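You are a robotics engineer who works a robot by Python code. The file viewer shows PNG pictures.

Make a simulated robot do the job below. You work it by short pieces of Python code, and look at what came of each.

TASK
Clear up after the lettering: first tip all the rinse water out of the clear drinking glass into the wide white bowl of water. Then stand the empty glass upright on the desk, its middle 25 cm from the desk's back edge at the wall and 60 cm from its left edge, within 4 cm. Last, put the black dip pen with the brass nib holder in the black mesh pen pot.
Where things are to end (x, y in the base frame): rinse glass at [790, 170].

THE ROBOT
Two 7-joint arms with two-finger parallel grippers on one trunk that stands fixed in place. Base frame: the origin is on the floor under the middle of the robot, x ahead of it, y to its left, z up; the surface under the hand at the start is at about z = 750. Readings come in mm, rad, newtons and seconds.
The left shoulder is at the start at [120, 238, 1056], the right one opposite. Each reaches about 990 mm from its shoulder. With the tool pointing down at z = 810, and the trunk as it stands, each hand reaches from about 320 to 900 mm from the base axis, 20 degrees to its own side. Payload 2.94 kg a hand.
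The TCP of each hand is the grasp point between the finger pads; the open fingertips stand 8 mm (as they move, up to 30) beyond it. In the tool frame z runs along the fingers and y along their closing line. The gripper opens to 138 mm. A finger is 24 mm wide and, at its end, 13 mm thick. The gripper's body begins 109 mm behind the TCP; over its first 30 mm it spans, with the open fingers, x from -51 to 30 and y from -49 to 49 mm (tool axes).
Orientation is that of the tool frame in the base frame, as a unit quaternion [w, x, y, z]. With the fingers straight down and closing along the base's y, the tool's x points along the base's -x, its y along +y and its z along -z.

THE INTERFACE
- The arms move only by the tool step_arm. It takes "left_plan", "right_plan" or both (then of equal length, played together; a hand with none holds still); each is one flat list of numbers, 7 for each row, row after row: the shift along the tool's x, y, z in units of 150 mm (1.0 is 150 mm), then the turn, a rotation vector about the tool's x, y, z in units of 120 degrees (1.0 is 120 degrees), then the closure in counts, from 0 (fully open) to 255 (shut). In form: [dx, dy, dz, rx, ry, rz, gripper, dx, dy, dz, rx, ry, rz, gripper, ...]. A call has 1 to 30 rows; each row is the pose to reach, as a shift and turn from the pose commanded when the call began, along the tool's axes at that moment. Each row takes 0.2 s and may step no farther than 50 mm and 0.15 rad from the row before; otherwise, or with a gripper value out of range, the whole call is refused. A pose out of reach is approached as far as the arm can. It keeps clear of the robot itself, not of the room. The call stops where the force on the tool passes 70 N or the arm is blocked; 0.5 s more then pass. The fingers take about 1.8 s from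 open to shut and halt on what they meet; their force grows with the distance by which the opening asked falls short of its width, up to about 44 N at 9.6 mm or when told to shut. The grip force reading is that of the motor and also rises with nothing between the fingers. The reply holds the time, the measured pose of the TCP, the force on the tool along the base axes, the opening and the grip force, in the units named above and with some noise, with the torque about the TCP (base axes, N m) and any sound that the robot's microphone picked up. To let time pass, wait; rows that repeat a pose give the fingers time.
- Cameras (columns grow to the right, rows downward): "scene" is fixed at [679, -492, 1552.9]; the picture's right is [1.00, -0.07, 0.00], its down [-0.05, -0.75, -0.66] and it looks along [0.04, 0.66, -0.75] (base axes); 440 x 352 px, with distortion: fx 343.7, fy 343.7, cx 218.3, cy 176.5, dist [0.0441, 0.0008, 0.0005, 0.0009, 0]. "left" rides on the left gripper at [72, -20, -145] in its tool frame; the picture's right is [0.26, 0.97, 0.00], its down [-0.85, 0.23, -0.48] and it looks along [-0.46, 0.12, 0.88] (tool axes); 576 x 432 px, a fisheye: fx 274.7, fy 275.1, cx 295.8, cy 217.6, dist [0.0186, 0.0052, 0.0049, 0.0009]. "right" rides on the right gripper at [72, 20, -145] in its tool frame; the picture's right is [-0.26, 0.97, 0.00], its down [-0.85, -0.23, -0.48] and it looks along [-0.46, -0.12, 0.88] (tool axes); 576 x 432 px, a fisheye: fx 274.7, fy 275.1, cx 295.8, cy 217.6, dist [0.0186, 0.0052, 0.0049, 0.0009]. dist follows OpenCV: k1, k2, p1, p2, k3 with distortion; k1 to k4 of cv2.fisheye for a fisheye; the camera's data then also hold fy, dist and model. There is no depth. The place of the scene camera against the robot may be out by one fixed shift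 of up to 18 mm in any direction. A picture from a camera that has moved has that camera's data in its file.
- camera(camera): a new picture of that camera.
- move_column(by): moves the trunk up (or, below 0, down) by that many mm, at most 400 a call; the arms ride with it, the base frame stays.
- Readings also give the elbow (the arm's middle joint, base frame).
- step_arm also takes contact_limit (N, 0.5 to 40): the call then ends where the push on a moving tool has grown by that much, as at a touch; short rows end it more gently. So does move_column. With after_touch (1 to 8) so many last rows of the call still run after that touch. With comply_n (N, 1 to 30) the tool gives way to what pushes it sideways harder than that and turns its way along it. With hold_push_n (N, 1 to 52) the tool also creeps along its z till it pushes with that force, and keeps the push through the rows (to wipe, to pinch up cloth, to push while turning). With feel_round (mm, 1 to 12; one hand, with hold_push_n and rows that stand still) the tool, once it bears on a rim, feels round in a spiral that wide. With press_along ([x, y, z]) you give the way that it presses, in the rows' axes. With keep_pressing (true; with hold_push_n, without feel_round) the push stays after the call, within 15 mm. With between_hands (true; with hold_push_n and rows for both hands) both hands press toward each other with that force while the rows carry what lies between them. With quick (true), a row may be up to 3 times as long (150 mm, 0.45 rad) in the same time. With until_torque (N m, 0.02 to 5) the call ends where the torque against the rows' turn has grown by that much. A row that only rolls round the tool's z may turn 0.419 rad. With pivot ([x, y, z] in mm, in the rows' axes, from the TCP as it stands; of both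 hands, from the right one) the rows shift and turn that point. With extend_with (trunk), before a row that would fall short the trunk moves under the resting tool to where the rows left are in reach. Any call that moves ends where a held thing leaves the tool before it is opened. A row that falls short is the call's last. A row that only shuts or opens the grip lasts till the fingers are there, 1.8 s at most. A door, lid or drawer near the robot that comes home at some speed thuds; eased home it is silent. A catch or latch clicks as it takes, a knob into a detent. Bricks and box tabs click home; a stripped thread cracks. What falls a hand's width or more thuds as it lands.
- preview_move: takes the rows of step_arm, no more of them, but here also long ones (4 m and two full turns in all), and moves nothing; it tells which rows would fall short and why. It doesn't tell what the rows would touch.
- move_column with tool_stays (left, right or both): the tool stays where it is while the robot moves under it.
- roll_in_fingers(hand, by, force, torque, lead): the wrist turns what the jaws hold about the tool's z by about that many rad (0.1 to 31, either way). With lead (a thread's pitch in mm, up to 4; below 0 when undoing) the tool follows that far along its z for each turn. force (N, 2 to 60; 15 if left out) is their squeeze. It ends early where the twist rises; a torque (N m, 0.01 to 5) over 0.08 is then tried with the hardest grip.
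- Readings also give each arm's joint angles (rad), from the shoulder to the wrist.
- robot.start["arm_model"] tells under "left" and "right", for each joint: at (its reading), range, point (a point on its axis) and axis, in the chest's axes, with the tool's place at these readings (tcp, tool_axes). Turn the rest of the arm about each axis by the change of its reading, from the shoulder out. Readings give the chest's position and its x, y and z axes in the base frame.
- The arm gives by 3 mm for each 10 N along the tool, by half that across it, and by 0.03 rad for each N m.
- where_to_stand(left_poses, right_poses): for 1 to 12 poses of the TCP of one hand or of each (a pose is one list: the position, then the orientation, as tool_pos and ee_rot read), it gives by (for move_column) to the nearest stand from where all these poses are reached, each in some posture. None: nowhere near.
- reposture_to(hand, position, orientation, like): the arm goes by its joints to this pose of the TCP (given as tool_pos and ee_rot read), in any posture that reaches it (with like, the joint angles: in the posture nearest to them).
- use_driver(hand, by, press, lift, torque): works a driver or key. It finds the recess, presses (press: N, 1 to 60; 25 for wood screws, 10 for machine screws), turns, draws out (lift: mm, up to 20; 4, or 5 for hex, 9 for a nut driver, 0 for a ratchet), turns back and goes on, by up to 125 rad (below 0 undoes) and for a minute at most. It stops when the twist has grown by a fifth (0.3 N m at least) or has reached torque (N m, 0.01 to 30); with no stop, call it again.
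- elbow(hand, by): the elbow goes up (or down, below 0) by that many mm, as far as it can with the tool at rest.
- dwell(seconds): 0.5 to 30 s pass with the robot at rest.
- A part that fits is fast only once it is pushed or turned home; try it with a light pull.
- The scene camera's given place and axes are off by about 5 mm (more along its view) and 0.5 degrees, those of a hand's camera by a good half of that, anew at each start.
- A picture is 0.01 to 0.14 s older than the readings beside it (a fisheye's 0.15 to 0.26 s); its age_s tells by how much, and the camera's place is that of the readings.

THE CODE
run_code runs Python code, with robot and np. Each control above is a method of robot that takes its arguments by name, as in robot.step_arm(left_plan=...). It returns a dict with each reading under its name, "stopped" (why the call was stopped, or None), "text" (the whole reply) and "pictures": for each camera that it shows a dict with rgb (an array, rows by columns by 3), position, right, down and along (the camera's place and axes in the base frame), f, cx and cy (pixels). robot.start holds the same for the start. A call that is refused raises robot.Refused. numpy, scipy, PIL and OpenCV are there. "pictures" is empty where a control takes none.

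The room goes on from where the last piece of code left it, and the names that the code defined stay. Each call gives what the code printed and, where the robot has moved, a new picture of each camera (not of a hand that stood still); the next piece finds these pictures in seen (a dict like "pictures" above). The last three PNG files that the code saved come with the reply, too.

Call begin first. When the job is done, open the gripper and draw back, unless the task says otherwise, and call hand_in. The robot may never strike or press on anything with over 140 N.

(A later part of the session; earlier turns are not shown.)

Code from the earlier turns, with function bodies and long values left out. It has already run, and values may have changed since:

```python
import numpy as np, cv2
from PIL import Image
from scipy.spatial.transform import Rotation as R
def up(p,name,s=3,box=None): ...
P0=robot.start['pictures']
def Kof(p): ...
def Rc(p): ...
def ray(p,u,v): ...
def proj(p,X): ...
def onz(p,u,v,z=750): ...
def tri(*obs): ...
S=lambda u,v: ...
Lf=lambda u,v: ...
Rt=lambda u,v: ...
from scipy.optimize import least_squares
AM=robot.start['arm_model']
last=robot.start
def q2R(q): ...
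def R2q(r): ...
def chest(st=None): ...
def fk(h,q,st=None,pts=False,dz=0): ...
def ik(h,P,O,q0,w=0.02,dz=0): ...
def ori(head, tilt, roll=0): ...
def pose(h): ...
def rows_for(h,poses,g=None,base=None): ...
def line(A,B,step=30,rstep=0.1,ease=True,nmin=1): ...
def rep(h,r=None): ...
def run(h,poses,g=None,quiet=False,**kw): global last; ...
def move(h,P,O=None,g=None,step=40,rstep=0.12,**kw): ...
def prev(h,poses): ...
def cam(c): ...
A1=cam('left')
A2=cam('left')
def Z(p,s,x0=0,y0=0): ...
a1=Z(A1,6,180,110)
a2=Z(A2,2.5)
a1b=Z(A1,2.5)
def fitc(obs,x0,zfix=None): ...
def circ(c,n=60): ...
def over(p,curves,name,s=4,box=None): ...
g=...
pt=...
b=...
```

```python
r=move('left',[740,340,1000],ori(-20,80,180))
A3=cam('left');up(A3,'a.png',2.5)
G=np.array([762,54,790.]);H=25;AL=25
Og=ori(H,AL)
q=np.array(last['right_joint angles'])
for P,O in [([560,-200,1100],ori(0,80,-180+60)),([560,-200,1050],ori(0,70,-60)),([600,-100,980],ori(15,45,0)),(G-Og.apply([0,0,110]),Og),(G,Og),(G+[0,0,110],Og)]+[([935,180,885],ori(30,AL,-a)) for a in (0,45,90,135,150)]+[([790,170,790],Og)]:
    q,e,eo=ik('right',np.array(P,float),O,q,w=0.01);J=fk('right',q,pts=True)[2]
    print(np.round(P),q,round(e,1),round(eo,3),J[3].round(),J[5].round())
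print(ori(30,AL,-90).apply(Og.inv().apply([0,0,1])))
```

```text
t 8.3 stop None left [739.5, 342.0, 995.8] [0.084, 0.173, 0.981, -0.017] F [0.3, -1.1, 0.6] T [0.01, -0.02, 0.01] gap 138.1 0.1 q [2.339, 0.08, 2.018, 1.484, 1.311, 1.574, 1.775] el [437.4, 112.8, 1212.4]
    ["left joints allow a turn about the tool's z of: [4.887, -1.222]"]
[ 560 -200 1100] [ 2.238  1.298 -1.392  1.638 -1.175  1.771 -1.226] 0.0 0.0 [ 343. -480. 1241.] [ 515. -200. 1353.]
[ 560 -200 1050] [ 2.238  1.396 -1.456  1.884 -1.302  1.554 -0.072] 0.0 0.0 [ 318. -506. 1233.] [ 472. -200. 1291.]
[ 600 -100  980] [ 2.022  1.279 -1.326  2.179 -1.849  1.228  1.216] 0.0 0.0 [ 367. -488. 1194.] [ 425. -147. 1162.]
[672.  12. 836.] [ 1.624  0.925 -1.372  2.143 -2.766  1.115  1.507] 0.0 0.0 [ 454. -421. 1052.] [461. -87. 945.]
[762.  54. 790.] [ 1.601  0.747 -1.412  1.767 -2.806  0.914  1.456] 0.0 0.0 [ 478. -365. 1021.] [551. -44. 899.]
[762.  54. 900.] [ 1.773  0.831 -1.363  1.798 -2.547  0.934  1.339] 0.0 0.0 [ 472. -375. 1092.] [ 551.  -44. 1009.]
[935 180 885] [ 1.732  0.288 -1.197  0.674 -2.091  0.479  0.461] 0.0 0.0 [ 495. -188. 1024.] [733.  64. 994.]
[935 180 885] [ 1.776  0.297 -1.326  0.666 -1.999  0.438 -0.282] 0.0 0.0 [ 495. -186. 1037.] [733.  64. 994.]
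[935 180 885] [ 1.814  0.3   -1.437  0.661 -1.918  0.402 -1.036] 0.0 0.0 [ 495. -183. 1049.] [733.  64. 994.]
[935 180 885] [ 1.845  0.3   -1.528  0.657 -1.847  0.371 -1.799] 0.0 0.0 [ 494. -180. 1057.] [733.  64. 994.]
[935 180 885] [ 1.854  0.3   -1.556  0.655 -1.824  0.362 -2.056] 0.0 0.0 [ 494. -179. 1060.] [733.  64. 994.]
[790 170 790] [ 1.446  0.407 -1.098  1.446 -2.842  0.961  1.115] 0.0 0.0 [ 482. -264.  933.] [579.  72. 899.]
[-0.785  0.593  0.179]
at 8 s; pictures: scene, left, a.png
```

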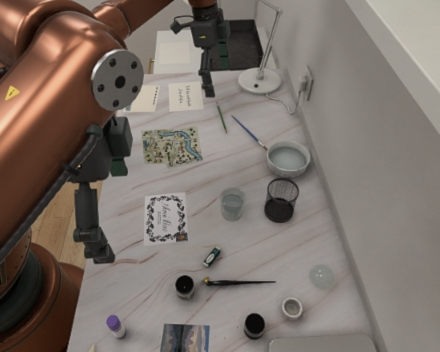

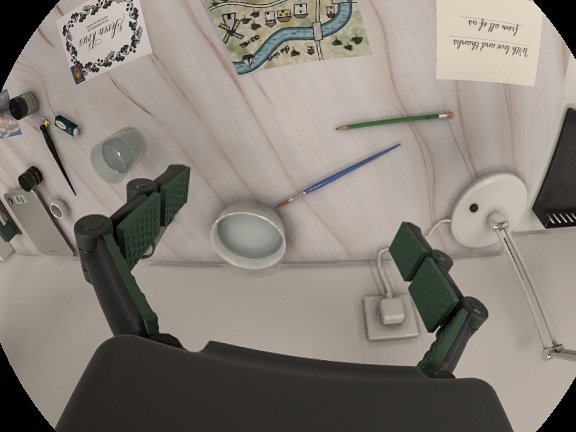

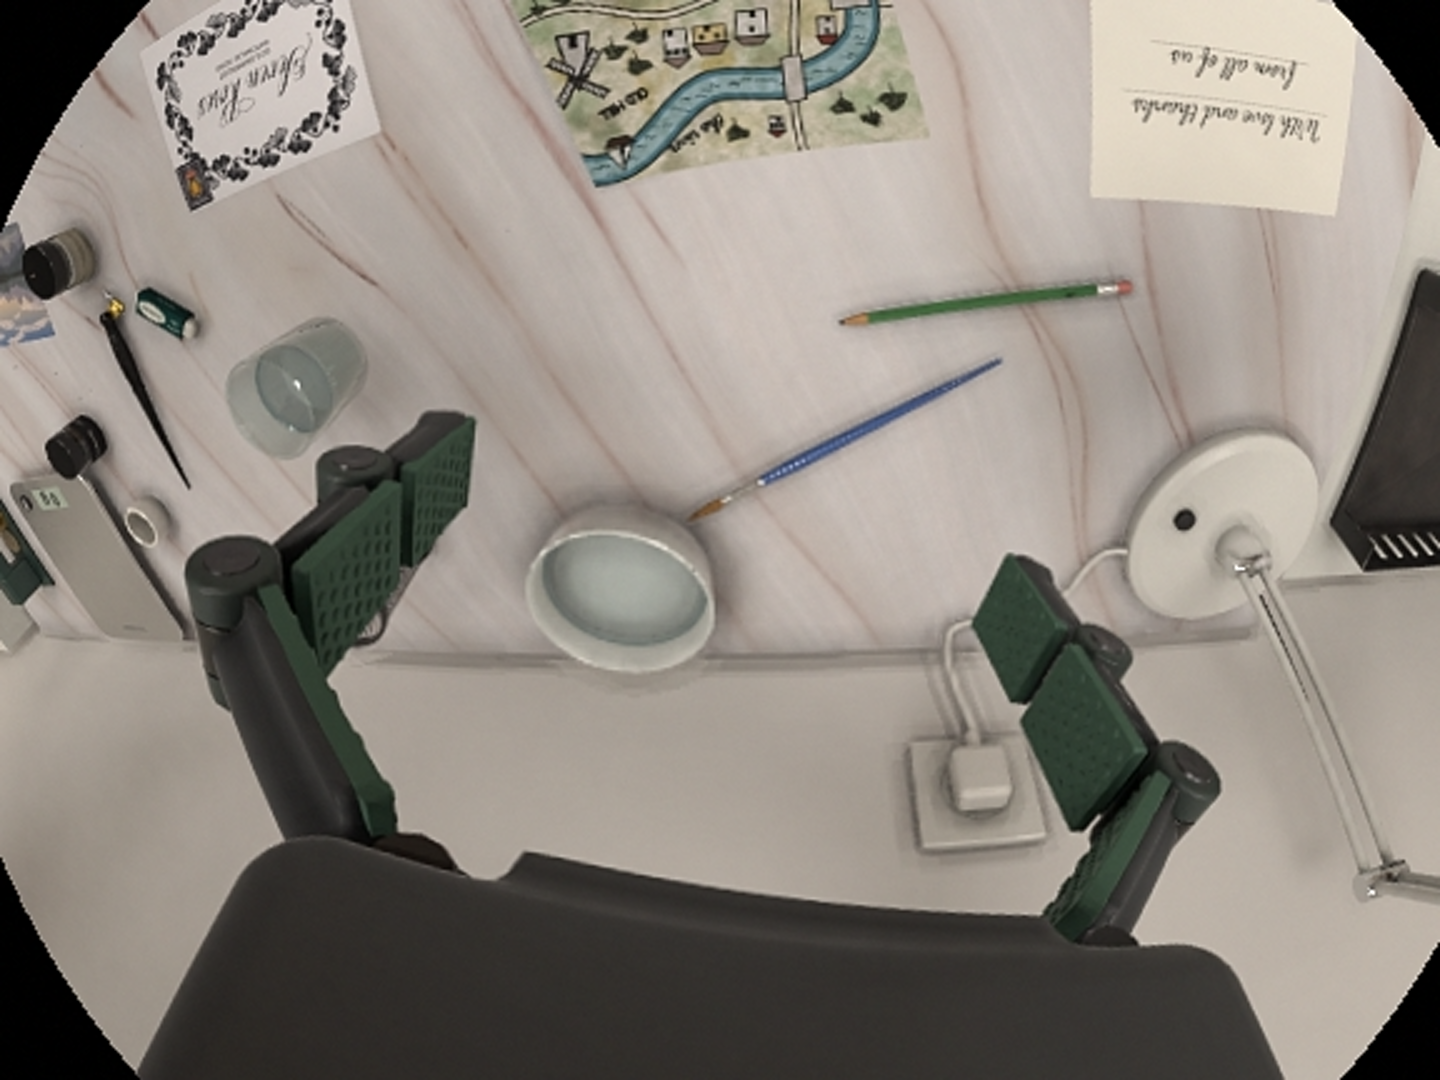

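```python
AL=20
def chain(h,q,seq,w=0.01):
    for P,O in seq:
        q,e,eo=ik(h,np.array(P,float),O,np.array(q),w=w);J=fk(h,q,pts=True)[2]
        print(np.round(P),q.round(2),round(e,1),round(eo,3),J[3].round(),J[5].round())
    return q
for H in (-15,-35):
  Og=ori(H,AL)
  seq=[(G-Og.apply([0,0,110]),Og),(G,Og),(G+[0,0,110],Og)]+[([955,270,885],ori(0,AL,a)) for a in (0,45,90,135)]+[([790,170,790],ori(-10,AL))]
  for q0 in ([1.673,0.969,-1.827,2.021,0.129,-0.998,-1.228],[1.641,0.961,-1.449,1.902,-2.664,0.997,1.487],[2.2,-0.2,2.3,1.9,-0.5,-1.0,1.0]):
    print('H',H,q0);chain('left',q0,seq)
print(last['chest position'],last['chest axes'])
```

```text
H -15 [1.673, 0.969, -1.827, 2.021, 0.129, -0.998, -1.228]
[662.  81. 828.] [ 1.56  1.07 -1.86  2.3  -0.2  -1.27 -1.13] 0.0 0.0 [ 419.  473. 1038.] [429. 143. 916.]
[762.  54. 790.] [ 1.56  0.92 -1.82  1.94 -0.17 -1.06 -1.1 ] 0.0 0.0 [ 448.  430. 1017.] [529. 117. 878.]
[762.  54. 900.] [ 1.75  1.03 -1.78  2.08  0.06 -1.06 -1.21] 0.0 0.0 [ 438.  442. 1091.] [529. 117. 988.]
[955 270 885] [ 1.66  1.05 -1.76  1.43  0.13 -0.62 -1.24] 0.0 0.0 [ 429.  459. 1067.] [714. 270. 973.]
[955 270 885] [ 1.85  1.02 -2.09  1.41  0.06 -0.56 -1.72] 0.0 0.0 [ 436.  437. 1115.] [714. 270. 973.]
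[955 270 885] [ 2.04  0.94 -2.42  1.38 -0.06 -0.51 -2.14] 0.0 0.0 [ 445.  400. 1160.] [714. 270. 973.]
[955 270 885] [ 2.1   0.89 -2.55  1.37 -0.11 -0.5  -2.77] 0.0 0.0 [ 448.  382. 1175.] [713. 270. 973.]
[790 170 790] [ 1.47  1.12 -1.76  1.91 -0.23 -0.91 -1.09] 0.0 0.0 [ 400.  495. 1021.] [552. 212. 878.]
H -15 [1.641, 0.961, -1.449, 1.902, -2.664, 0.997, 1.487]
[662.  81. 828.] [ 1.11  1.01 -0.87  2.28 -2.84  1.24  1.22] 4.0 0.06 [380. 495. 933.] [436. 148. 932.]
[762.  54. 790.] [ 1.2   0.89 -0.98  1.91 -2.84  1.02  1.17] 4.3 0.078 [415. 451. 929.] [539. 124. 899.]
[762.  54. 900.] [ 1.33  0.93 -0.9   1.99 -2.75  1.15  1.15] 0.0 0.0 [428. 452. 975.] [529. 117. 988.]
[955 270 885] [ 1.36  0.98 -0.91  1.29 -2.61  0.71  0.94] 0.0 0.0 [422. 464. 992.] [713. 270. 973.]
[955 270 885] [ 1.52  1.03 -1.21  1.29 -2.59  0.65  0.35] 0.0 0.0 [ 428.  461. 1040.] [713. 270. 973.]
[955 270 885] [ 1.7   1.04 -1.51  1.29 -2.58  0.6  -0.21] 0.0 0.0 [ 434.  448. 1087.] [713. 270. 973.]
[955 270 885] [ 1.9   1.   -1.84  1.29 -2.61  0.54 -0.73] 0.0 0.0 [ 442.  421. 1134.] [713. 270. 973.]
[790 170 790] [ 0.61  0.47 -0.09  1.87 -2.84  0.96  0.26] 0.7 0.012 [287. 389. 728.] [553. 215. 879.]
H -15 [2.2, -0.2, 2.3, 1.9, -0.5, -1.0, 1.0]
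[662.  81. 828.] [ 2.36 -0.38  2.55  2.18 -0.39 -1.58  1.19] 40.5 0.248 [ 371.  -33. 1128.] [469. 238. 928.]
[762.  54. 790.] [ 2.26 -0.38  2.55  1.82 -0.31 -1.25  1.25] 31.7 0.198 [ 386.  -25. 1098.] [568. 188. 885.]
[762.  54. 900.] [ 2.51 -0.38  2.55  1.89 -0.51 -1.18  1.41] 26.6 0.165 [ 345.  -43. 1168.] [ 561.  176. 1001.]
[955 270 885] [ 2.17 -0.02  2.4   1.28 -0.53 -0.64  1.5 ] 0.0 0.0 [ 458.   91. 1132.] [713. 270. 973.]
[955 270 885] [ 2.04 -0.16  2.11  1.29 -0.5  -0.71  0.99] 0.0 0.0 [ 452.   61. 1077.] [714. 270. 973.]
[955 270 885] [ 1.89 -0.25  1.82  1.31 -0.46 -0.77  0.43] 0.0 0.0 [ 446.   49. 1022.] [714. 270. 973.]
[955 270 885] [ 1.72 -0.29  1.53  1.32 -0.42 -0.82 -0.15] 0.0 0.0 [439.  51. 971.] [713. 270. 973.]
[790 170 790] [ 2.24 -0.35  2.55  1.9  -0.16 -1.11  1.18] 0.0 0.0 [ 397.  -14. 1099.] [552. 212. 878.]
H -35 [1.673, 0.969, -1.827, 2.021, 0.129, -0.998, -1.228]
[677. 113. 828.] [ 1.39  1.34 -1.67  2.14 -0.49 -0.55 -1.13] 0.0 0.0 [ 341.  548. 1041.] [480. 252. 916.]
[762.  54. 790.] [ 1.41  1.06 -1.65  1.82 -0.45 -0.5  -1.12] 0.0 0.0 [409. 483. 999.] [564. 193. 878.]
[762.  54. 900.] [ 1.69  1.17 -1.76  1.97 -0.17 -0.5  -1.21] 0.0 0.0 [ 403.  488. 1090.] [564. 193. 988.]
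[955 270 885] [ 1.69  1.05 -1.81  1.43  0.12 -0.61 -1.2 ] 0.0 0.0 [ 430.  456. 1074.] [714. 270. 973.]
[955 270 885] [ 1.88  1.02 -2.14  1.41  0.04 -0.56 -1.68] 0.0 0.0 [ 438.  433. 1122.] [714. 270. 973.]
[955 270 885] [ 2.06  0.92 -2.47  1.38 -0.07 -0.51 -2.09] 0.0 0.0 [ 446.  394. 1166.] [714. 270. 973.]
[955 270 885] [ 2.1   0.89 -2.55  1.37 -0.11 -0.5  -2.77] 0.0 0.0 [ 448.  382. 1175.] [713. 270. 973.]
[790 170 790] [ 1.47  1.12 -1.76  1.91 -0.23 -0.91 -1.09] 0.0 0.0 [ 400.  495. 1021.] [552. 212. 878.]
H -35 [1.641, 0.961, -1.449, 1.902, -2.664, 0.997, 1.487]
[677. 113. 828.] [ 1.3   1.33 -1.19  2.18 -2.84  0.55  1.31] 0.0 0.0 [ 338.  550. 1035.] [480. 252. 916.]
[762.  54. 790.] [ 1.35  1.06 -1.25  1.85 -2.84  0.5   1.24] 0.0 0.0 [407. 484. 995.] [564. 193. 878.]
[762.  54. 900.] [ 1.61  1.16 -1.32  1.89 -2.53  0.51  1.14] 0.0 0.0 [ 403.  490. 1079.] [564. 193. 988.]
[955 270 885] [ 1.58  1.04 -1.31  1.29 -2.58  0.63  1.21] 0.0 0.0 [ 430.  458. 1056.] [713. 270. 973.]
[955 270 885] [ 1.77  1.03 -1.62  1.29 -2.59  0.58  0.66] 0.0 0.0 [ 437.  440. 1103.] [713. 270. 973.]
[955 270 885] [ 1.97  0.97 -1.96  1.29 -2.63  0.52  0.17] 0.0 0.0 [ 444.  407. 1150.] [713. 270. 973.]
[955 270 885] [ 2.14  0.84 -2.31  1.3  -2.73  0.48 -0.23] 0.0 0.0 [ 452.  355. 1191.] [713. 270. 973.]
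[790 170 790] [ 0.61  0.48 -0.1   1.87 -2.84  0.96  0.28] 0.7 0.012 [289. 394. 731.] [553. 215. 879.]
H -35 [2.2, -0.2, 2.3, 1.9, -0.5, -1.0, 1.0]
[677. 113. 828.] [ 2.32 -0.32  2.55  2.13 -0.42 -1.66  1.02] 0.0 0.0 [ 391.  -14. 1127.] [480. 252. 916.]
[762.  54. 790.] [ 2.24 -0.38  2.55  1.82 -0.33 -1.39  1.12] 0.0 0.0 [ 389.  -23. 1094.] [564. 193. 878.]
[762.  54. 900.] [ 2.45 -0.37  2.5   1.88 -0.5  -1.38  1.28] 0.0 0.0 [ 358.  -36. 1155.] [564. 193. 988.]
[955 270 885] [ 2.17 -0.02  2.41  1.28 -0.53 -0.64  1.49] 0.0 0.0 [ 459.   92. 1134.] [713. 270. 973.]
[955 270 885] [ 2.05 -0.16  2.11  1.29 -0.5  -0.71  0.98] 0.0 0.0 [ 453.   61. 1078.] [714. 270. 973.]
[955 270 885] [ 1.89 -0.25  1.83  1.3  -0.46 -0.77  0.43] 0.0 0.0 [ 446.   49. 1023.] [714. 270. 973.]
[955 270 885] [ 1.73 -0.29  1.54  1.32 -0.42 -0.82 -0.16] 0.0 0.0 [439.  51. 973.] [713. 270. 973.]
[790 170 790] [ 2.24 -0.35  2.55  1.9  -0.16 -1.11  1.18] 0.0 0.0 [ 397.  -14. 1099.] [552. 212. 878.]
[78.2, -0.4, 1031.0] [[0.9765, 0.0001, -0.2154], [0.0, 1.0, 0.0002], [0.2154, -0.0002, 0.9765]]
at 8 s; pictures: none, as the robot has not moved
```

```python
lo,hi=np.array(AM['left']['range']).T
def ikm(h,P,O,q0,w=0.02):
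    lo,hi=np.array(AM[h]['range']).T
    def f(q):
        p,o=fk(h,q);return np.r_[(p-P)/100,(o*O.inv()).as_rotvec()*2,w*np.exp(-(q-lo)*4),w*np.exp(-(hi-q)*4)]
    s=least_squares(f,np.clip(q0,lo+.03,hi-.03),bounds=(lo+.005,hi-.005))
    p,o=fk(h,s.x);return s.x,np.linalg.norm(p-P),np.minimum(s.x-lo,hi-s.x).min()
for H in (-35,-45,-55,-65,-75):
    Og=ori(H,20)
    for P in (G-Og.apply([0,0,100]),G,G+[0,0,100],np.array([790,170,790.])):
        q,e,m=ikm('left',P,Og,np.array([2.2,-0.2,2.3,1.9,-0.5,-1.0,1.0]))
        print(H,P.round(),q.round(2),round(e,1),round(m,2),fk('left',q,pts=True)[2][3].round())
for u,v in[(345,0),(440,105),(365,0),(440,70)]:
    d=ray(P0['scene'],u,v);o=P0['scene']['position']
    print([ (o+d*(x-o[0])/d[0]).round() for x in (1040,900,800)])
up(P0['scene'],'a.png',3)
```

```text
-35 [685. 108. 824.] [ 2.3  -0.36  2.52  2.11 -0.39 -1.65  1.06] 0.0 0.04 [ 386.  -21. 1115.]
-35 [762.  54. 790.] [ 2.23 -0.39  2.53  1.82 -0.32 -1.39  1.14] 0.0 0.01 [ 387.  -25. 1089.]
-35 [762.  54. 890.] [ 2.43 -0.37  2.51  1.88 -0.49 -1.38  1.26] 0.0 0.03 [ 361.  -35. 1150.]
-35 [790. 170. 790.] [ 2.03 -0.2   2.32  1.71 -0.38 -1.55  1.17] 0.0 0.2 [ 446.   48. 1062.]
-45 [696. 120. 824.] [ 2.19 -0.25  2.42  1.96 -0.52 -1.79  1.02] 0.0 0.14 [ 422.   18. 1106.]
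-45 [762.  54. 790.] [ 2.15 -0.32  2.44  1.72 -0.41 -1.54  1.11] 0.0 0.08 [ 411.    0. 1079.]
-45 [762.  54. 890.] [ 2.34 -0.3   2.43  1.78 -0.56 -1.55  1.23] 0.0 0.1 [ 390.  -10. 1141.]
-45 [790. 170. 790.] [ 1.97 -0.12  2.26  1.58 -0.45 -1.68  1.15] 0.0 0.28 [ 463.   80. 1053.]
-55 [708. 131. 824.] [ 2.13 -0.12  2.39  1.77 -0.66 -1.86  0.96] 0.0 0.15 [ 450.   63. 1106.]
-55 [762.  54. 790.] [ 2.08 -0.26  2.37  1.59 -0.5  -1.67  1.1 ] 0.0 0.15 [ 432.   27. 1067.]
-55 [762.  54. 890.] [ 2.26 -0.23  2.36  1.65 -0.62 -1.69  1.2 ] 0.0 0.17 [ 415.   17. 1132.]
-55 [790. 170. 790.] [ 1.93 -0.02  2.26  1.41 -0.56 -1.76  1.1 ] 0.0 0.24 [ 479.  118. 1051.]
-65 [722. 139. 824.] [ 2.08  0.01  2.4   1.54 -0.81 -1.89  0.92] 0.0 0.12 [ 471.  109. 1105.]
-65 [762.  54. 790.] [ 2.01 -0.18  2.32  1.42 -0.58 -1.76  1.08] 0.0 0.22 [ 451.   57. 1058.]
-65 [762.  54. 890.] [ 2.2  -0.15  2.34  1.49 -0.7  -1.79  1.16] 0.0 0.21 [ 438.   48. 1127.]
-65 [790. 170. 790.] [ 1.9   0.09  2.29  1.2  -0.68 -1.81  1.07] 0.0 0.19 [ 490.  158. 1050.]
-75 [738. 145. 824.] [ 2.02  0.11  2.41  1.28 -0.92 -1.91  0.93] 0.0 0.09 [ 485.  150. 1095.]
-75 [762.  54. 790.] [ 1.96 -0.09  2.32  1.23 -0.68 -1.82  1.05] 0.0 0.19 [ 468.   92. 1052.]
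-75 [762.  54. 890.] [ 2.16 -0.05  2.36  1.3  -0.8  -1.86  1.13] 0.0 0.15 [ 457.   83. 1124.]
-75 [790. 170. 790.] [ 1.85  0.19  2.31  0.96 -0.78 -1.85  1.07] 0.0 0.16 [ 497.  198. 1041.]
[array([1040.,  358., 1201.]), array([ 900.,   29., 1337.]), array([ 800., -207., 1435.])]
[array([1040.,  -86., 1227.]), array([ 900., -244., 1353.]), array([ 800., -356., 1444.])]
[array([1040.,  257., 1241.]), array([ 900.,  -34., 1362.]), array([ 800., -241., 1448.])]
[array([1040.,  -49., 1263.]), array([ 900., -221., 1375.]), array([ 800., -344., 1456.])]
at 8 s; pictures: a.png
```

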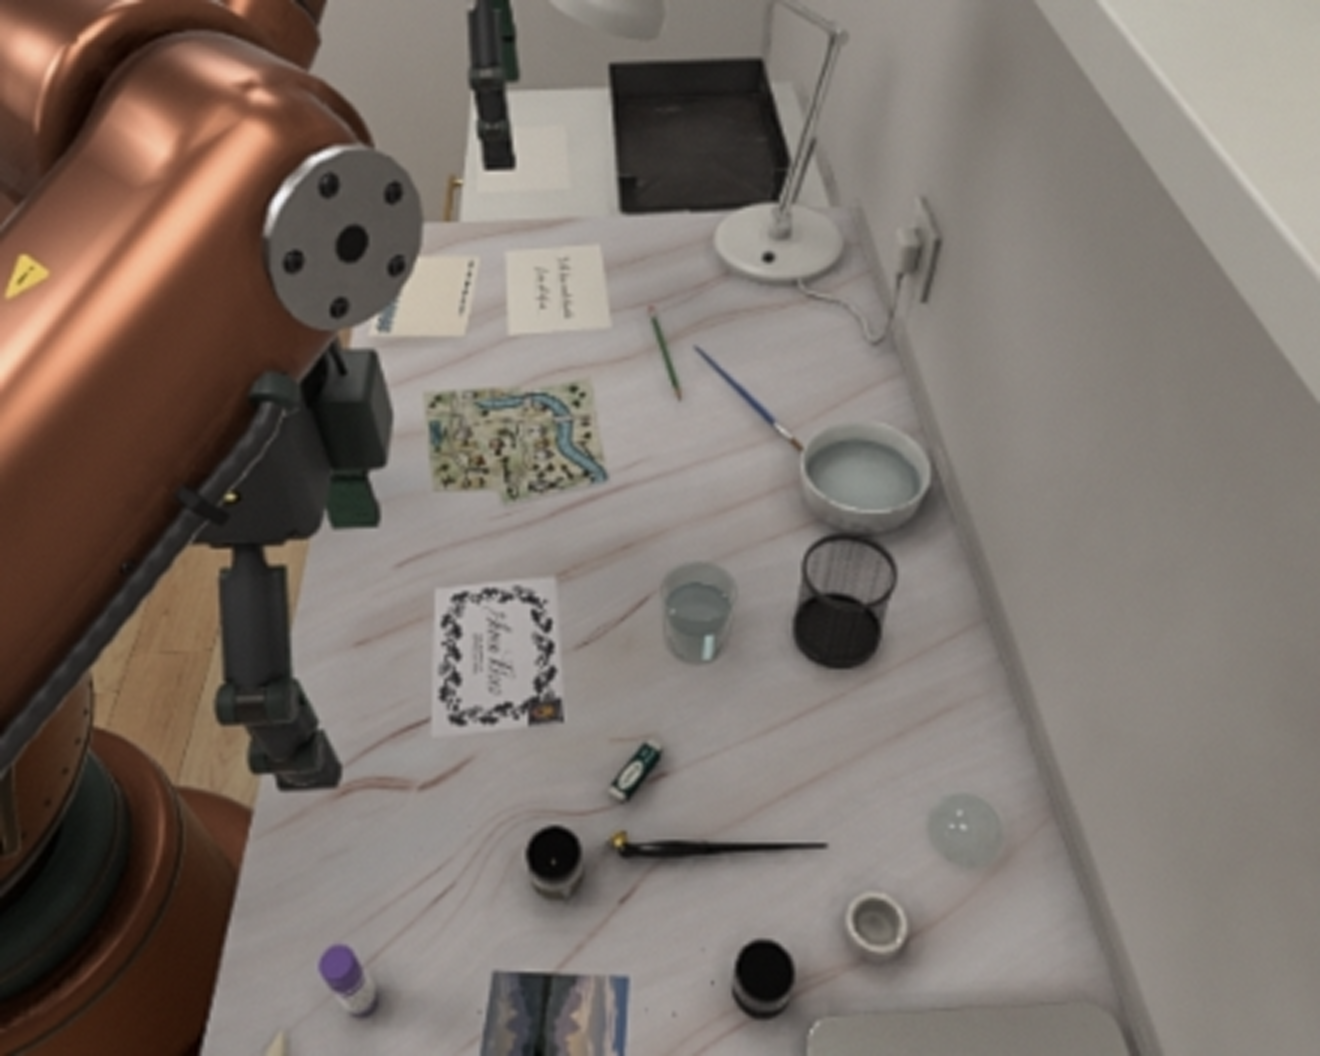

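```python
def simj(h,W,n=6):
    for a,b in zip(W[:-1],W[1:]):
        for t in np.linspace(0,1,n):
            q=np.array(a)*(1-t)+np.array(b)*t;P,O,J=fk(h,q,pts=True)
            print(q.round(2),'tcp',P.round(),'z',O.apply([0,0,1]).round(2),'x',O.apply([1,0,0]).round(2),'el',J[3].round(),'wr',J[5].round())
        print()
W0=np.array(last['left_joint angles'])
W1=np.array([2.6,-0.2,2.45,1.55,0.8,0.6,1.6]);W2=np.array([2.6,-0.2,2.45,1.55,-0.2,-0.5,1.3])
W3,e,m=ikm('left',np.array([700,150,960.]),ori(-55,30),np.array([2.2,-0.2,2.3,1.9,-0.5,-1.0,1.0]));print(W3,e,m)
simj('left',[W0,W1,W2,W3])
```

```text
[ 2.443 -0.06   2.328  1.764 -1.041 -1.762  1.138] 0.005007450284237742 0.238095417913891
[2.34 0.08 2.02 1.48 1.31 1.57 1.78] tcp [738. 342. 997.] z [ 0.16 -0.06 -0.98] x [-0.93  0.33 -0.17] el [ 438.  113. 1215.] wr [ 697.  358. 1250.]
[2.39 0.02 2.1  1.5  1.21 1.38 1.74] tcp [751. 337. 987.] z [ 0.18  0.1  -0.98] x [-0.89  0.44 -0.12] el [ 424.   89. 1221.] wr [ 704.  312. 1239.]
[ 2.44 -0.03  2.19  1.51  1.11  1.18  1.7 ] tcp [765. 328. 985.] z [ 0.23  0.25 -0.94] x [-0.83  0.56 -0.05] el [ 408.   65. 1226.] wr [ 707.  264. 1227.]
[ 2.5  -0.09  2.28  1.52  1.    0.99  1.67] tcp [783. 315. 990.] z [ 0.3   0.39 -0.87] x [-0.75  0.66  0.03] el [ 391.   43. 1230.] wr [ 705.  215. 1214.]
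[ 2.55 -0.14  2.36  1.54  0.9   0.79  1.64] tcp [ 803.  293. 1002.] z [ 0.41  0.49 -0.77] x [-0.65  0.75  0.14] el [ 373.   21. 1232.] wr [ 699.  166. 1200.]
[ 2.6  -0.2   2.45  1.55  0.8   0.6   1.6 ] tcp [ 824.  260. 1018.] z [ 0.53  0.55 -0.65] x [-0.53  0.81  0.25] el [ 354.    0. 1232.] wr [ 688.  119. 1184.]

[ 2.6  -0.2   2.45  1.55  0.8   0.6   1.6 ] tcp [ 824.  260. 1018.] z [ 0.53  0.55 -0.65] x [-0.53  0.81  0.25] el [ 354.    0. 1232.] wr [ 688.  119. 1184.]
[ 2.6  -0.2   2.45  1.55  0.6   0.38  1.54] tcp [ 845.  285. 1057.] z [ 0.63  0.64 -0.45] x [-0.43  0.76  0.48] el [ 354.    0. 1232.] wr [ 684.  122. 1172.]
[ 2.6  -0.2   2.45  1.55  0.4   0.16  1.48] tcp [ 868.  288. 1097.] z [ 0.74  0.63 -0.25] x [-0.32  0.65  0.69] el [ 354.    0. 1232.] wr [ 678.  127. 1161.]
[ 2.6  -0.2   2.45  1.55  0.2  -0.06  1.42] tcp [ 890.  268. 1128.] z [ 0.85  0.52 -0.09] x [-0.21  0.48  0.85] el [ 354.    0. 1232.] wr [ 672.  134. 1152.]
[ 2.6  -0.2   2.45  1.55 -0.   -0.28  1.36] tcp [ 906.  231. 1146.] z [0.94 0.35 0.  ] x [-0.11  0.27  0.96] el [ 354.    0. 1232.] wr [ 665.  142. 1145.]
[ 2.6  -0.2   2.45  1.55 -0.2  -0.5   1.3 ] tcp [ 913.  183. 1146.] z [0.99 0.12 0.02] x [-0.03  0.04  1.  ] el [ 354.    0. 1232.] wr [ 658.  152. 1140.]

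[ 2.6  -0.2   2.45  1.55 -0.2  -0.5   1.3 ] tcp [ 913.  183. 1146.] z [0.99 0.12 0.02] x [-0.03  0.04  1.  ] el [ 354.    0. 1232.] wr [ 658.  152. 1140.]
[ 2.57 -0.17  2.43  1.59 -0.37 -0.75  1.27] tcp [ 903.  174. 1116.] z [ 1.   -0.07 -0.04] x [ 0.03 -0.11  0.99] el [ 365.   11. 1230.] wr [ 647.  192. 1126.]
[ 2.54 -0.14  2.4   1.64 -0.54 -1.    1.24] tcp [ 877.  164. 1074.] z [ 0.95 -0.26 -0.15] x [ 0.09 -0.24  0.97] el [ 376.   21. 1228.] wr [ 632.  230. 1113.]
[ 2.51 -0.12  2.38  1.68 -0.7  -1.26  1.2 ] tcp [ 834.  156. 1028.] z [ 0.85 -0.43 -0.29] x [ 0.15 -0.33  0.93] el [ 387.   32. 1225.] wr [ 614.  267. 1103.]
[ 2.47 -0.09  2.35  1.72 -0.87 -1.51  1.17] tcp [774. 152. 987.] z [ 0.7  -0.58 -0.42] x [ 0.21 -0.39  0.9 ] el [ 397.   43. 1222.] wr [ 594.  301. 1094.]
[ 2.44 -0.06  2.33  1.76 -1.04 -1.76  1.14] tcp [700. 150. 960.] z [ 0.5  -0.71 -0.5 ] x [ 0.29 -0.41  0.87] el [ 407.   55. 1218.] wr [ 572.  332. 1089.]
at 8 s; pictures: none, as the robot has not moved
```

```python
def repo(h,q):
    global last
    P,O=fk(h,q)
    last=robot.reposture_to(hand=h,position=[float(x) for x in P],orientation=R2q(O),like=[float(x) for x in q]);rep(h)
    return np.abs(np.array(last[h+'_joint angles'])-q).max()
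for W in (W1,W2,W3):
    d=repo('left',W);print('dq',d)
    if last['stopped'] or d>0.5: break
```

```text
t 10.3 stop None left [825.3, 260.7, 1018.6] [0.089, 0.475, 0.773, 0.411] F [0.5, 0.5, -0.9] T [0.04, 0.0, 0.0] gap 138.1 0.1 q [2.585, -0.222, 2.414, 1.559, 0.857, 0.62, 1.562] el [354.1, -6.2, 1221.9]
dq 0.05699999999999994
t 12.5 stop None left [914.0, 183.8, 1143.3] [-0.03, 0.696, 0.06, 0.715] F [0.4, -0.7, -0.3] T [-0.01, 0.04, -0.01] gap 138.1 0.1 q [2.588, -0.209, 2.436, 1.546, -0.19, -0.499, 1.304] el [352.7, -2.6, 1228.2]
dq 0.014000000000000234
t 14.9 stop None left [701.6, 150.7, 958.9] [0.228, 0.769, -0.399, 0.445] F [0.9, 0.2, 0.7] T [-0.01, 0.0, -0.05] gap 138.1 0.1 q [2.433, -0.075, 2.304, 1.768, -1.023, -1.775, 1.148] el [408.2, 49.9, 1212.6]
dq 0.023534582086109257
at 15 s; pictures: scene, left
```

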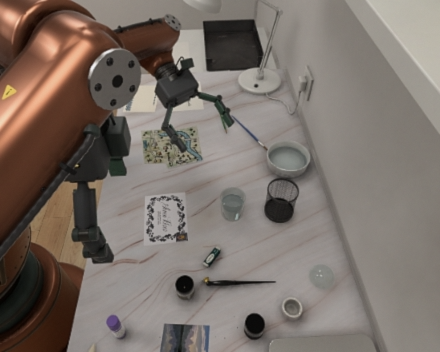

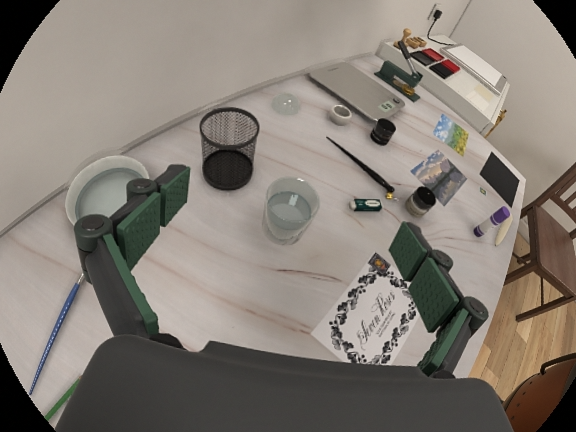

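```python
B1=cam('left');up(B1,'a.png',6,(180,90,400,260))
H=-57;Og=ori(H,20)
hd=np.array([np.cos(np.radians(H)),np.sin(np.radians(H)),0])
Ppre=G-hd*95+[0,0,50]
prev('left',[(Ppre,Og),(G-hd*60+[0,0,5],Og),(G,Og),(G+[0,0,100],Og)])
r=move('left',Ppre,Og,step=25)
B2=cam('left');up(B2,'b.png',2.5)
```

```text
every row is in reach
t 17.0 stop None left [709.0, 133.4, 841.7] [0.275, 0.72, -0.391, 0.502] F [-0.2, 0.0, -0.7] T [0.01, 0.0, -0.02] gap 138.1 0.0 q [2.192, -0.035, 2.456, 1.73, -0.784, -1.831, 0.911] el [451.4, 82.8, 1135.6]
    ["left joints allow a turn about the tool's z of: [4.014, -2.094]"]
at 17 s; pictures: scene, left, a.png, b.png
```

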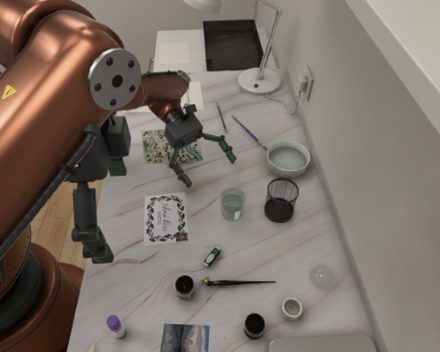

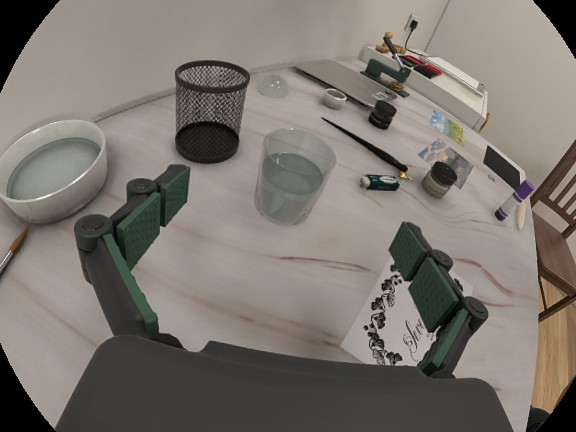

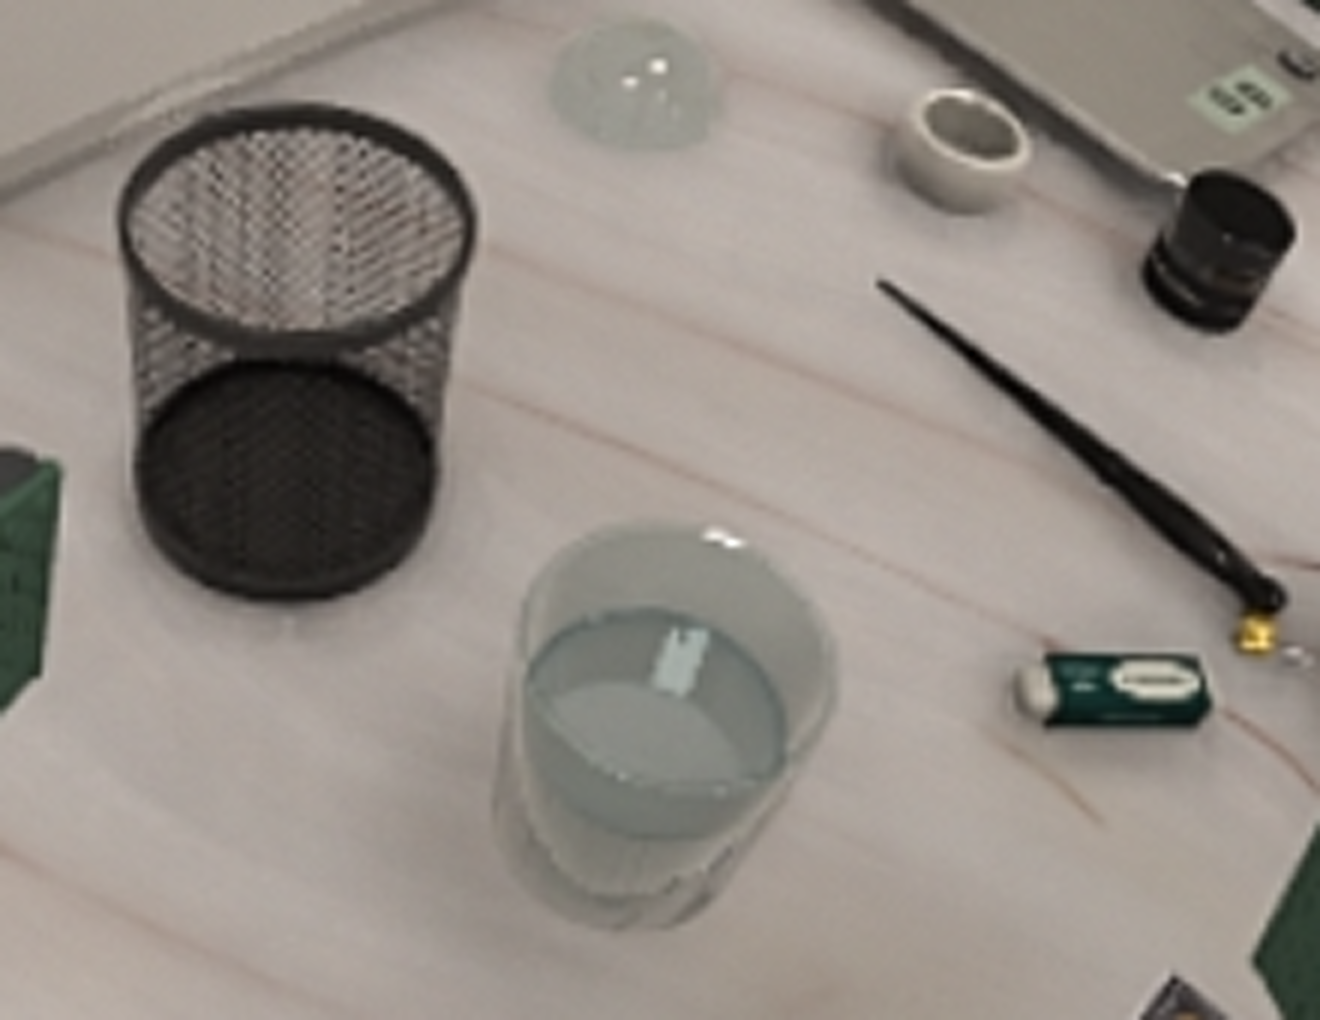

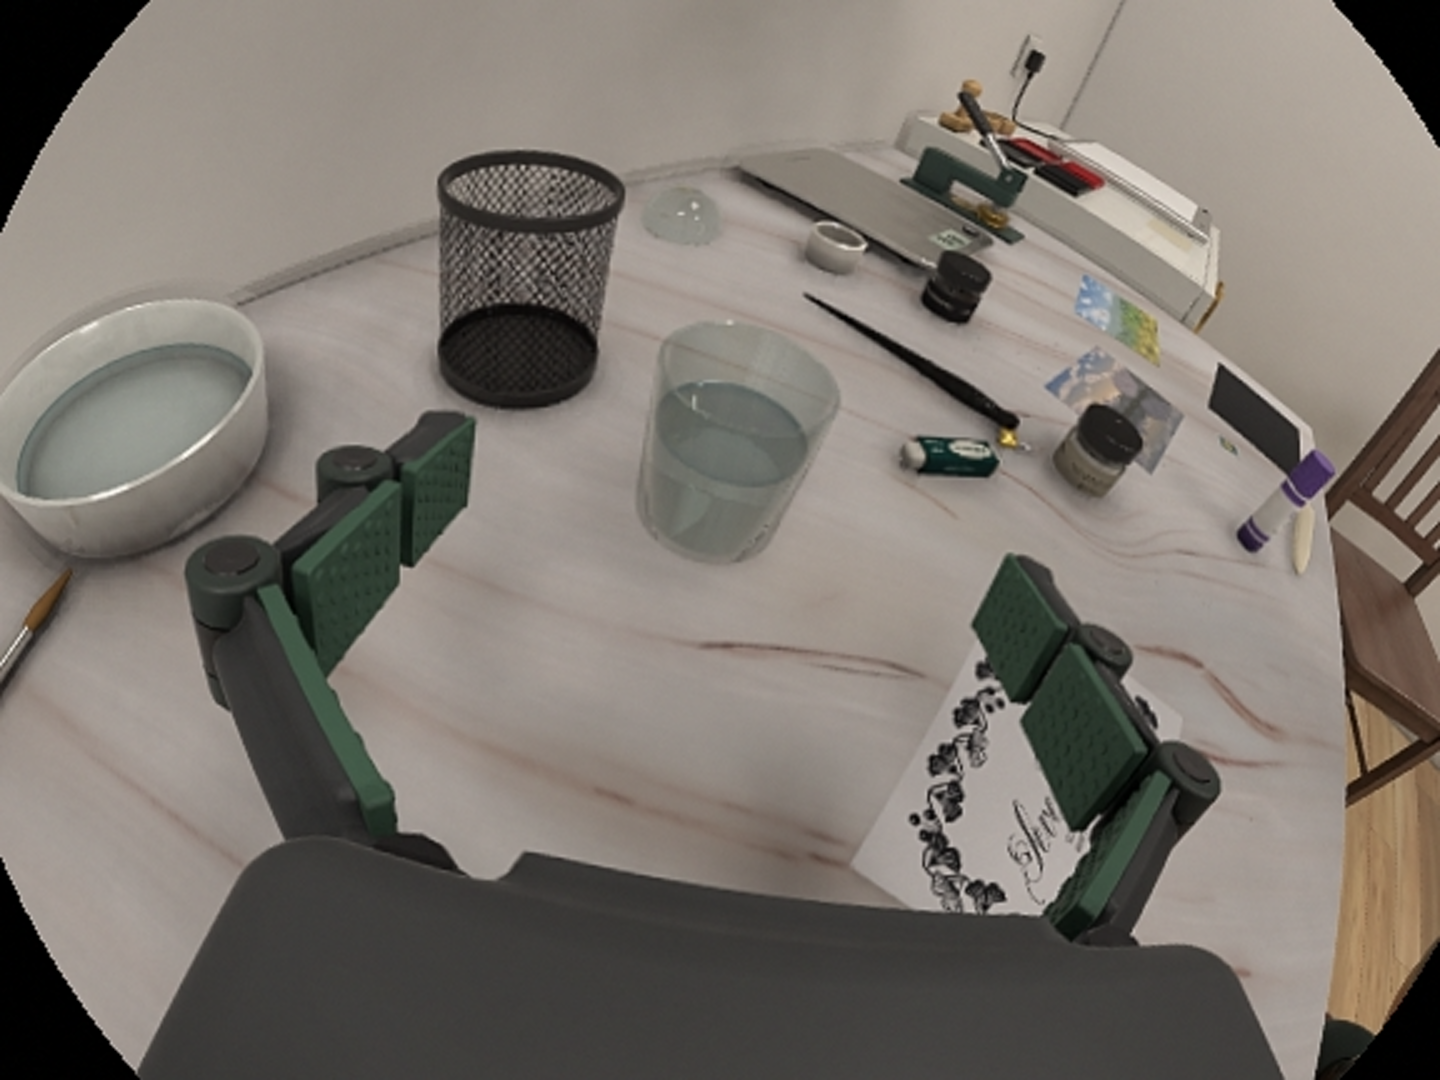

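```python
b1=Z(B1,6,180,90);b2=Z(B2,2.5);a3=Z(A3,2.5);b1o=Z(B1,1)
def corr(p,x):
    p=dict(p);M=Rc(p);p['position']=p['position']+M@x[3:6];M=M@R.from_rotvec(x[:3]).as_matrix()
    p['right'],p['down'],p['along']=M.T;return p
isL=lambda o:o[0] is not P0['right'] and o[0] is not P0['scene']
circs={'glass':([o for o in g if isL(o)]+[b1(*x) for x in[(519,620),(570,543),(660,516),(780,565),(838,675),(800,760),(720,792),(600,772)]]+[b2(*x) for x in[(659,355),(690,325),(730,320),(800,348),(841,400)]]+[a3(226,385),a3(275,457),a3(240,432)],[762,54,825,34]),
'pot':([o for o in pt if isL(o)]+[b1(*x) for x in[(118,215),(180,128),(295,102),(420,132),(478,220)]]+[b2(*x) for x in[(438,183),(470,157),(525,150),(595,163),(626,193)]],[891,51,848,42]),
'bowl':(b+[b2(*x) for x in[(180,299),(245,315),(265,360),(215,432),(130,484),(45,505),(60,333),(5,390)]]+[a3(*x) for x in[(526,590),(560,540),(615,529),(690,560),(716,615),(640,673),(565,648)]],[948,231,797,66]),
'potbase':([a1(330,547),a1(470,620),a1(235,595),a2(812,490),a2(765,510),a2(865,513),b1(290,603),b1(190,570),b1(390,568),b2(520,408),b2(460,390),b2(580,392)],[891,51,750,40]),
'gbase':([a1(350,96),a1(430,125),a2(812,278),a2(775,290),a2(852,293),b1(620,928),b1(540,900),b1(690,915),b2(715,562),b2(665,545),b2(755,553),a3(335,317),a3(362,345)],[762,54,750,28]),
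}
pts={'tail':[a1b(309,476),Lf(285,562),a3(190,488),b1(878,282),b2(804,294)],
'c1':[a1b(455,143),a2(609,98),Lf(448,237),a3(192,212)],
'c2':[a1b(767,136),a2(982,58),Lf(728,263),a3(381,132),b2(851,863)],
'brush':[a1(1157,798),a2(1166,552),a3(690,519),b2(71,570),Lf(922,815)],
'brass':[a1b(287,234),a2(406,232),Lf(288,295),b1(1256,634),b2(1008,437)],
'head':[a1b(268,241),a2(384,244),Lf(269,300),b1(1268,594),b2(1011,418)],
'pencil':[a1b(1125,454),a2(1344,370),a3(838,323)],
}
x0=np.r_[np.zeros(6),np.concatenate([c[1] for c in circs.values()]),np.concatenate([tri(*v)[0] for v in pts.values()])]
def fB(x):
    res=list(x[:3]/0.005*0.7)+list(x[3:6]/2.5*0.7);i=6;cache={}
    def C(p):
        if id(p) not in cache: cache[id(p)]=corr(p,x)
        return cache[id(p)]
    for k,(obs,_) in circs.items():
        c=x[i:i+4];i+=4;cc=circ(c,361)
        for p,u,v in obs:
            uv=proj(C(p),cc);j=np.argmin(np.hypot(*(uv[:-1]-[u,v]).T));t=uv[j+1]-uv[j-1 if j else -2];t/=np.linalg.norm(t)
            d=np.array([u,v])-uv[j];res.append(t[0]*d[1]-t[1]*d[0])
        if 'base' in k: res.append((c[2]-751)/1.5)
    for k,obs in pts.items():
        X=x[i:i+3];i+=3
        for p,u,v in obs: res+=list(proj(C(p),X)[0]-[u,v])
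    return np.array(res)
s=least_squares(fB,x0,x_scale='jac',loss='soft_l1');XL=s.x[:6]
print('mount',np.degrees(XL[:3]),XL[3:],'rms',np.sqrt(np.mean(s.fun**2)))
i=6;FIT={}
for k in circs: FIT[k]=s.x[i:i+4];i+=4
for k in pts: FIT[k]=s.x[i:i+3];i+=3
for k,v in FIT.items(): print(k,v.round(1))
over(corr(B2,XL),[circ(FIT[k]) for k in circs],'a.png',4,(0,40,360,240))
```

```text
mount [ 0.11   0.067 -0.345] [-0.185 -2.329 -1.342] rms 1.0978996887172545
glass [759.8  53.6 824.2  34.1]
pot [888.4  52.4 846.7  41.4]
bowl [948.4 231.3 789.7  65.9]
potbase [887.6  52.8 751.   37.6]
gbase [758.   54.7 751.3  27.9]
tail [ 847.2 -155.3  751. ]
c1 [636.3 -27.1 751.4]
c2 [628.2 135.9 749.8]
brush [903.1 282.4 754.1]
brass [ 680.6 -138.8  755.1]
head [ 683.2 -147.7  763.4]
pencil [772.3 382.7 751.4]
at 17 s; pictures: a.png
```

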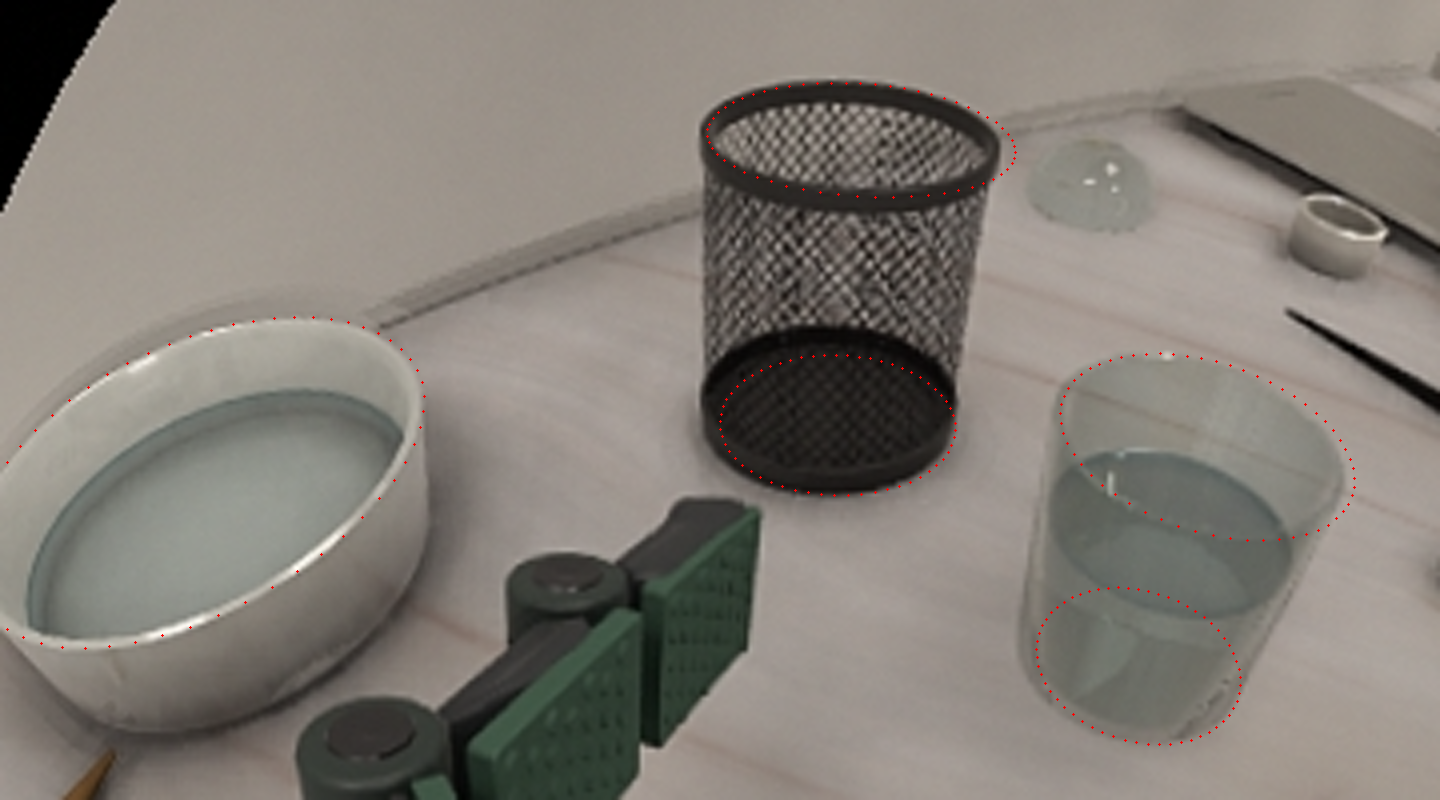

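```python
G=np.array([760,53.5,790.])
A=pose('left');m1=(G-hd*60+[0,0,5],Og)
r=run('left',line(A,m1,20)+line(m1,(G-hd*3,Og),15))
r=run('left',[(G-hd*3,Og)]*3,g=70)
C1=cam('left');up(C1,'a.png',2.5)
up(cam('scene'),'b.png',5,(150,120,330,260))
```

```text
t 19.9 stop None left [758.9, 55.1, 789.0] [0.275, 0.718, -0.393, 0.504] F [0.2, 0.8, 0.7] T [0.02, -0.03, 0.0] gap 138.1 0.0 q [2.103, -0.194, 2.438, 1.562, -0.579, -1.672, 1.031] el [441.9, 42.7, 1082.3]
    ["left joints allow a turn about the tool's z of: [4.189, -1.92]"]
t 20.8 stop None left [757.6, 57.1, 789.9] [0.273, 0.72, -0.389, 0.506] F [0.7, 0.0, -0.2] T [0.03, -0.03, 0.0] gap 100.2 0.1 q [2.108, -0.195, 2.44, 1.574, -0.576, -1.67, 1.031] el [439.1, 42.5, 1079.5]
    ["left joints allow a turn about the tool's z of: [4.189, -1.92]"]
at 21 s; pictures: scene, left, a.png, b.png
```

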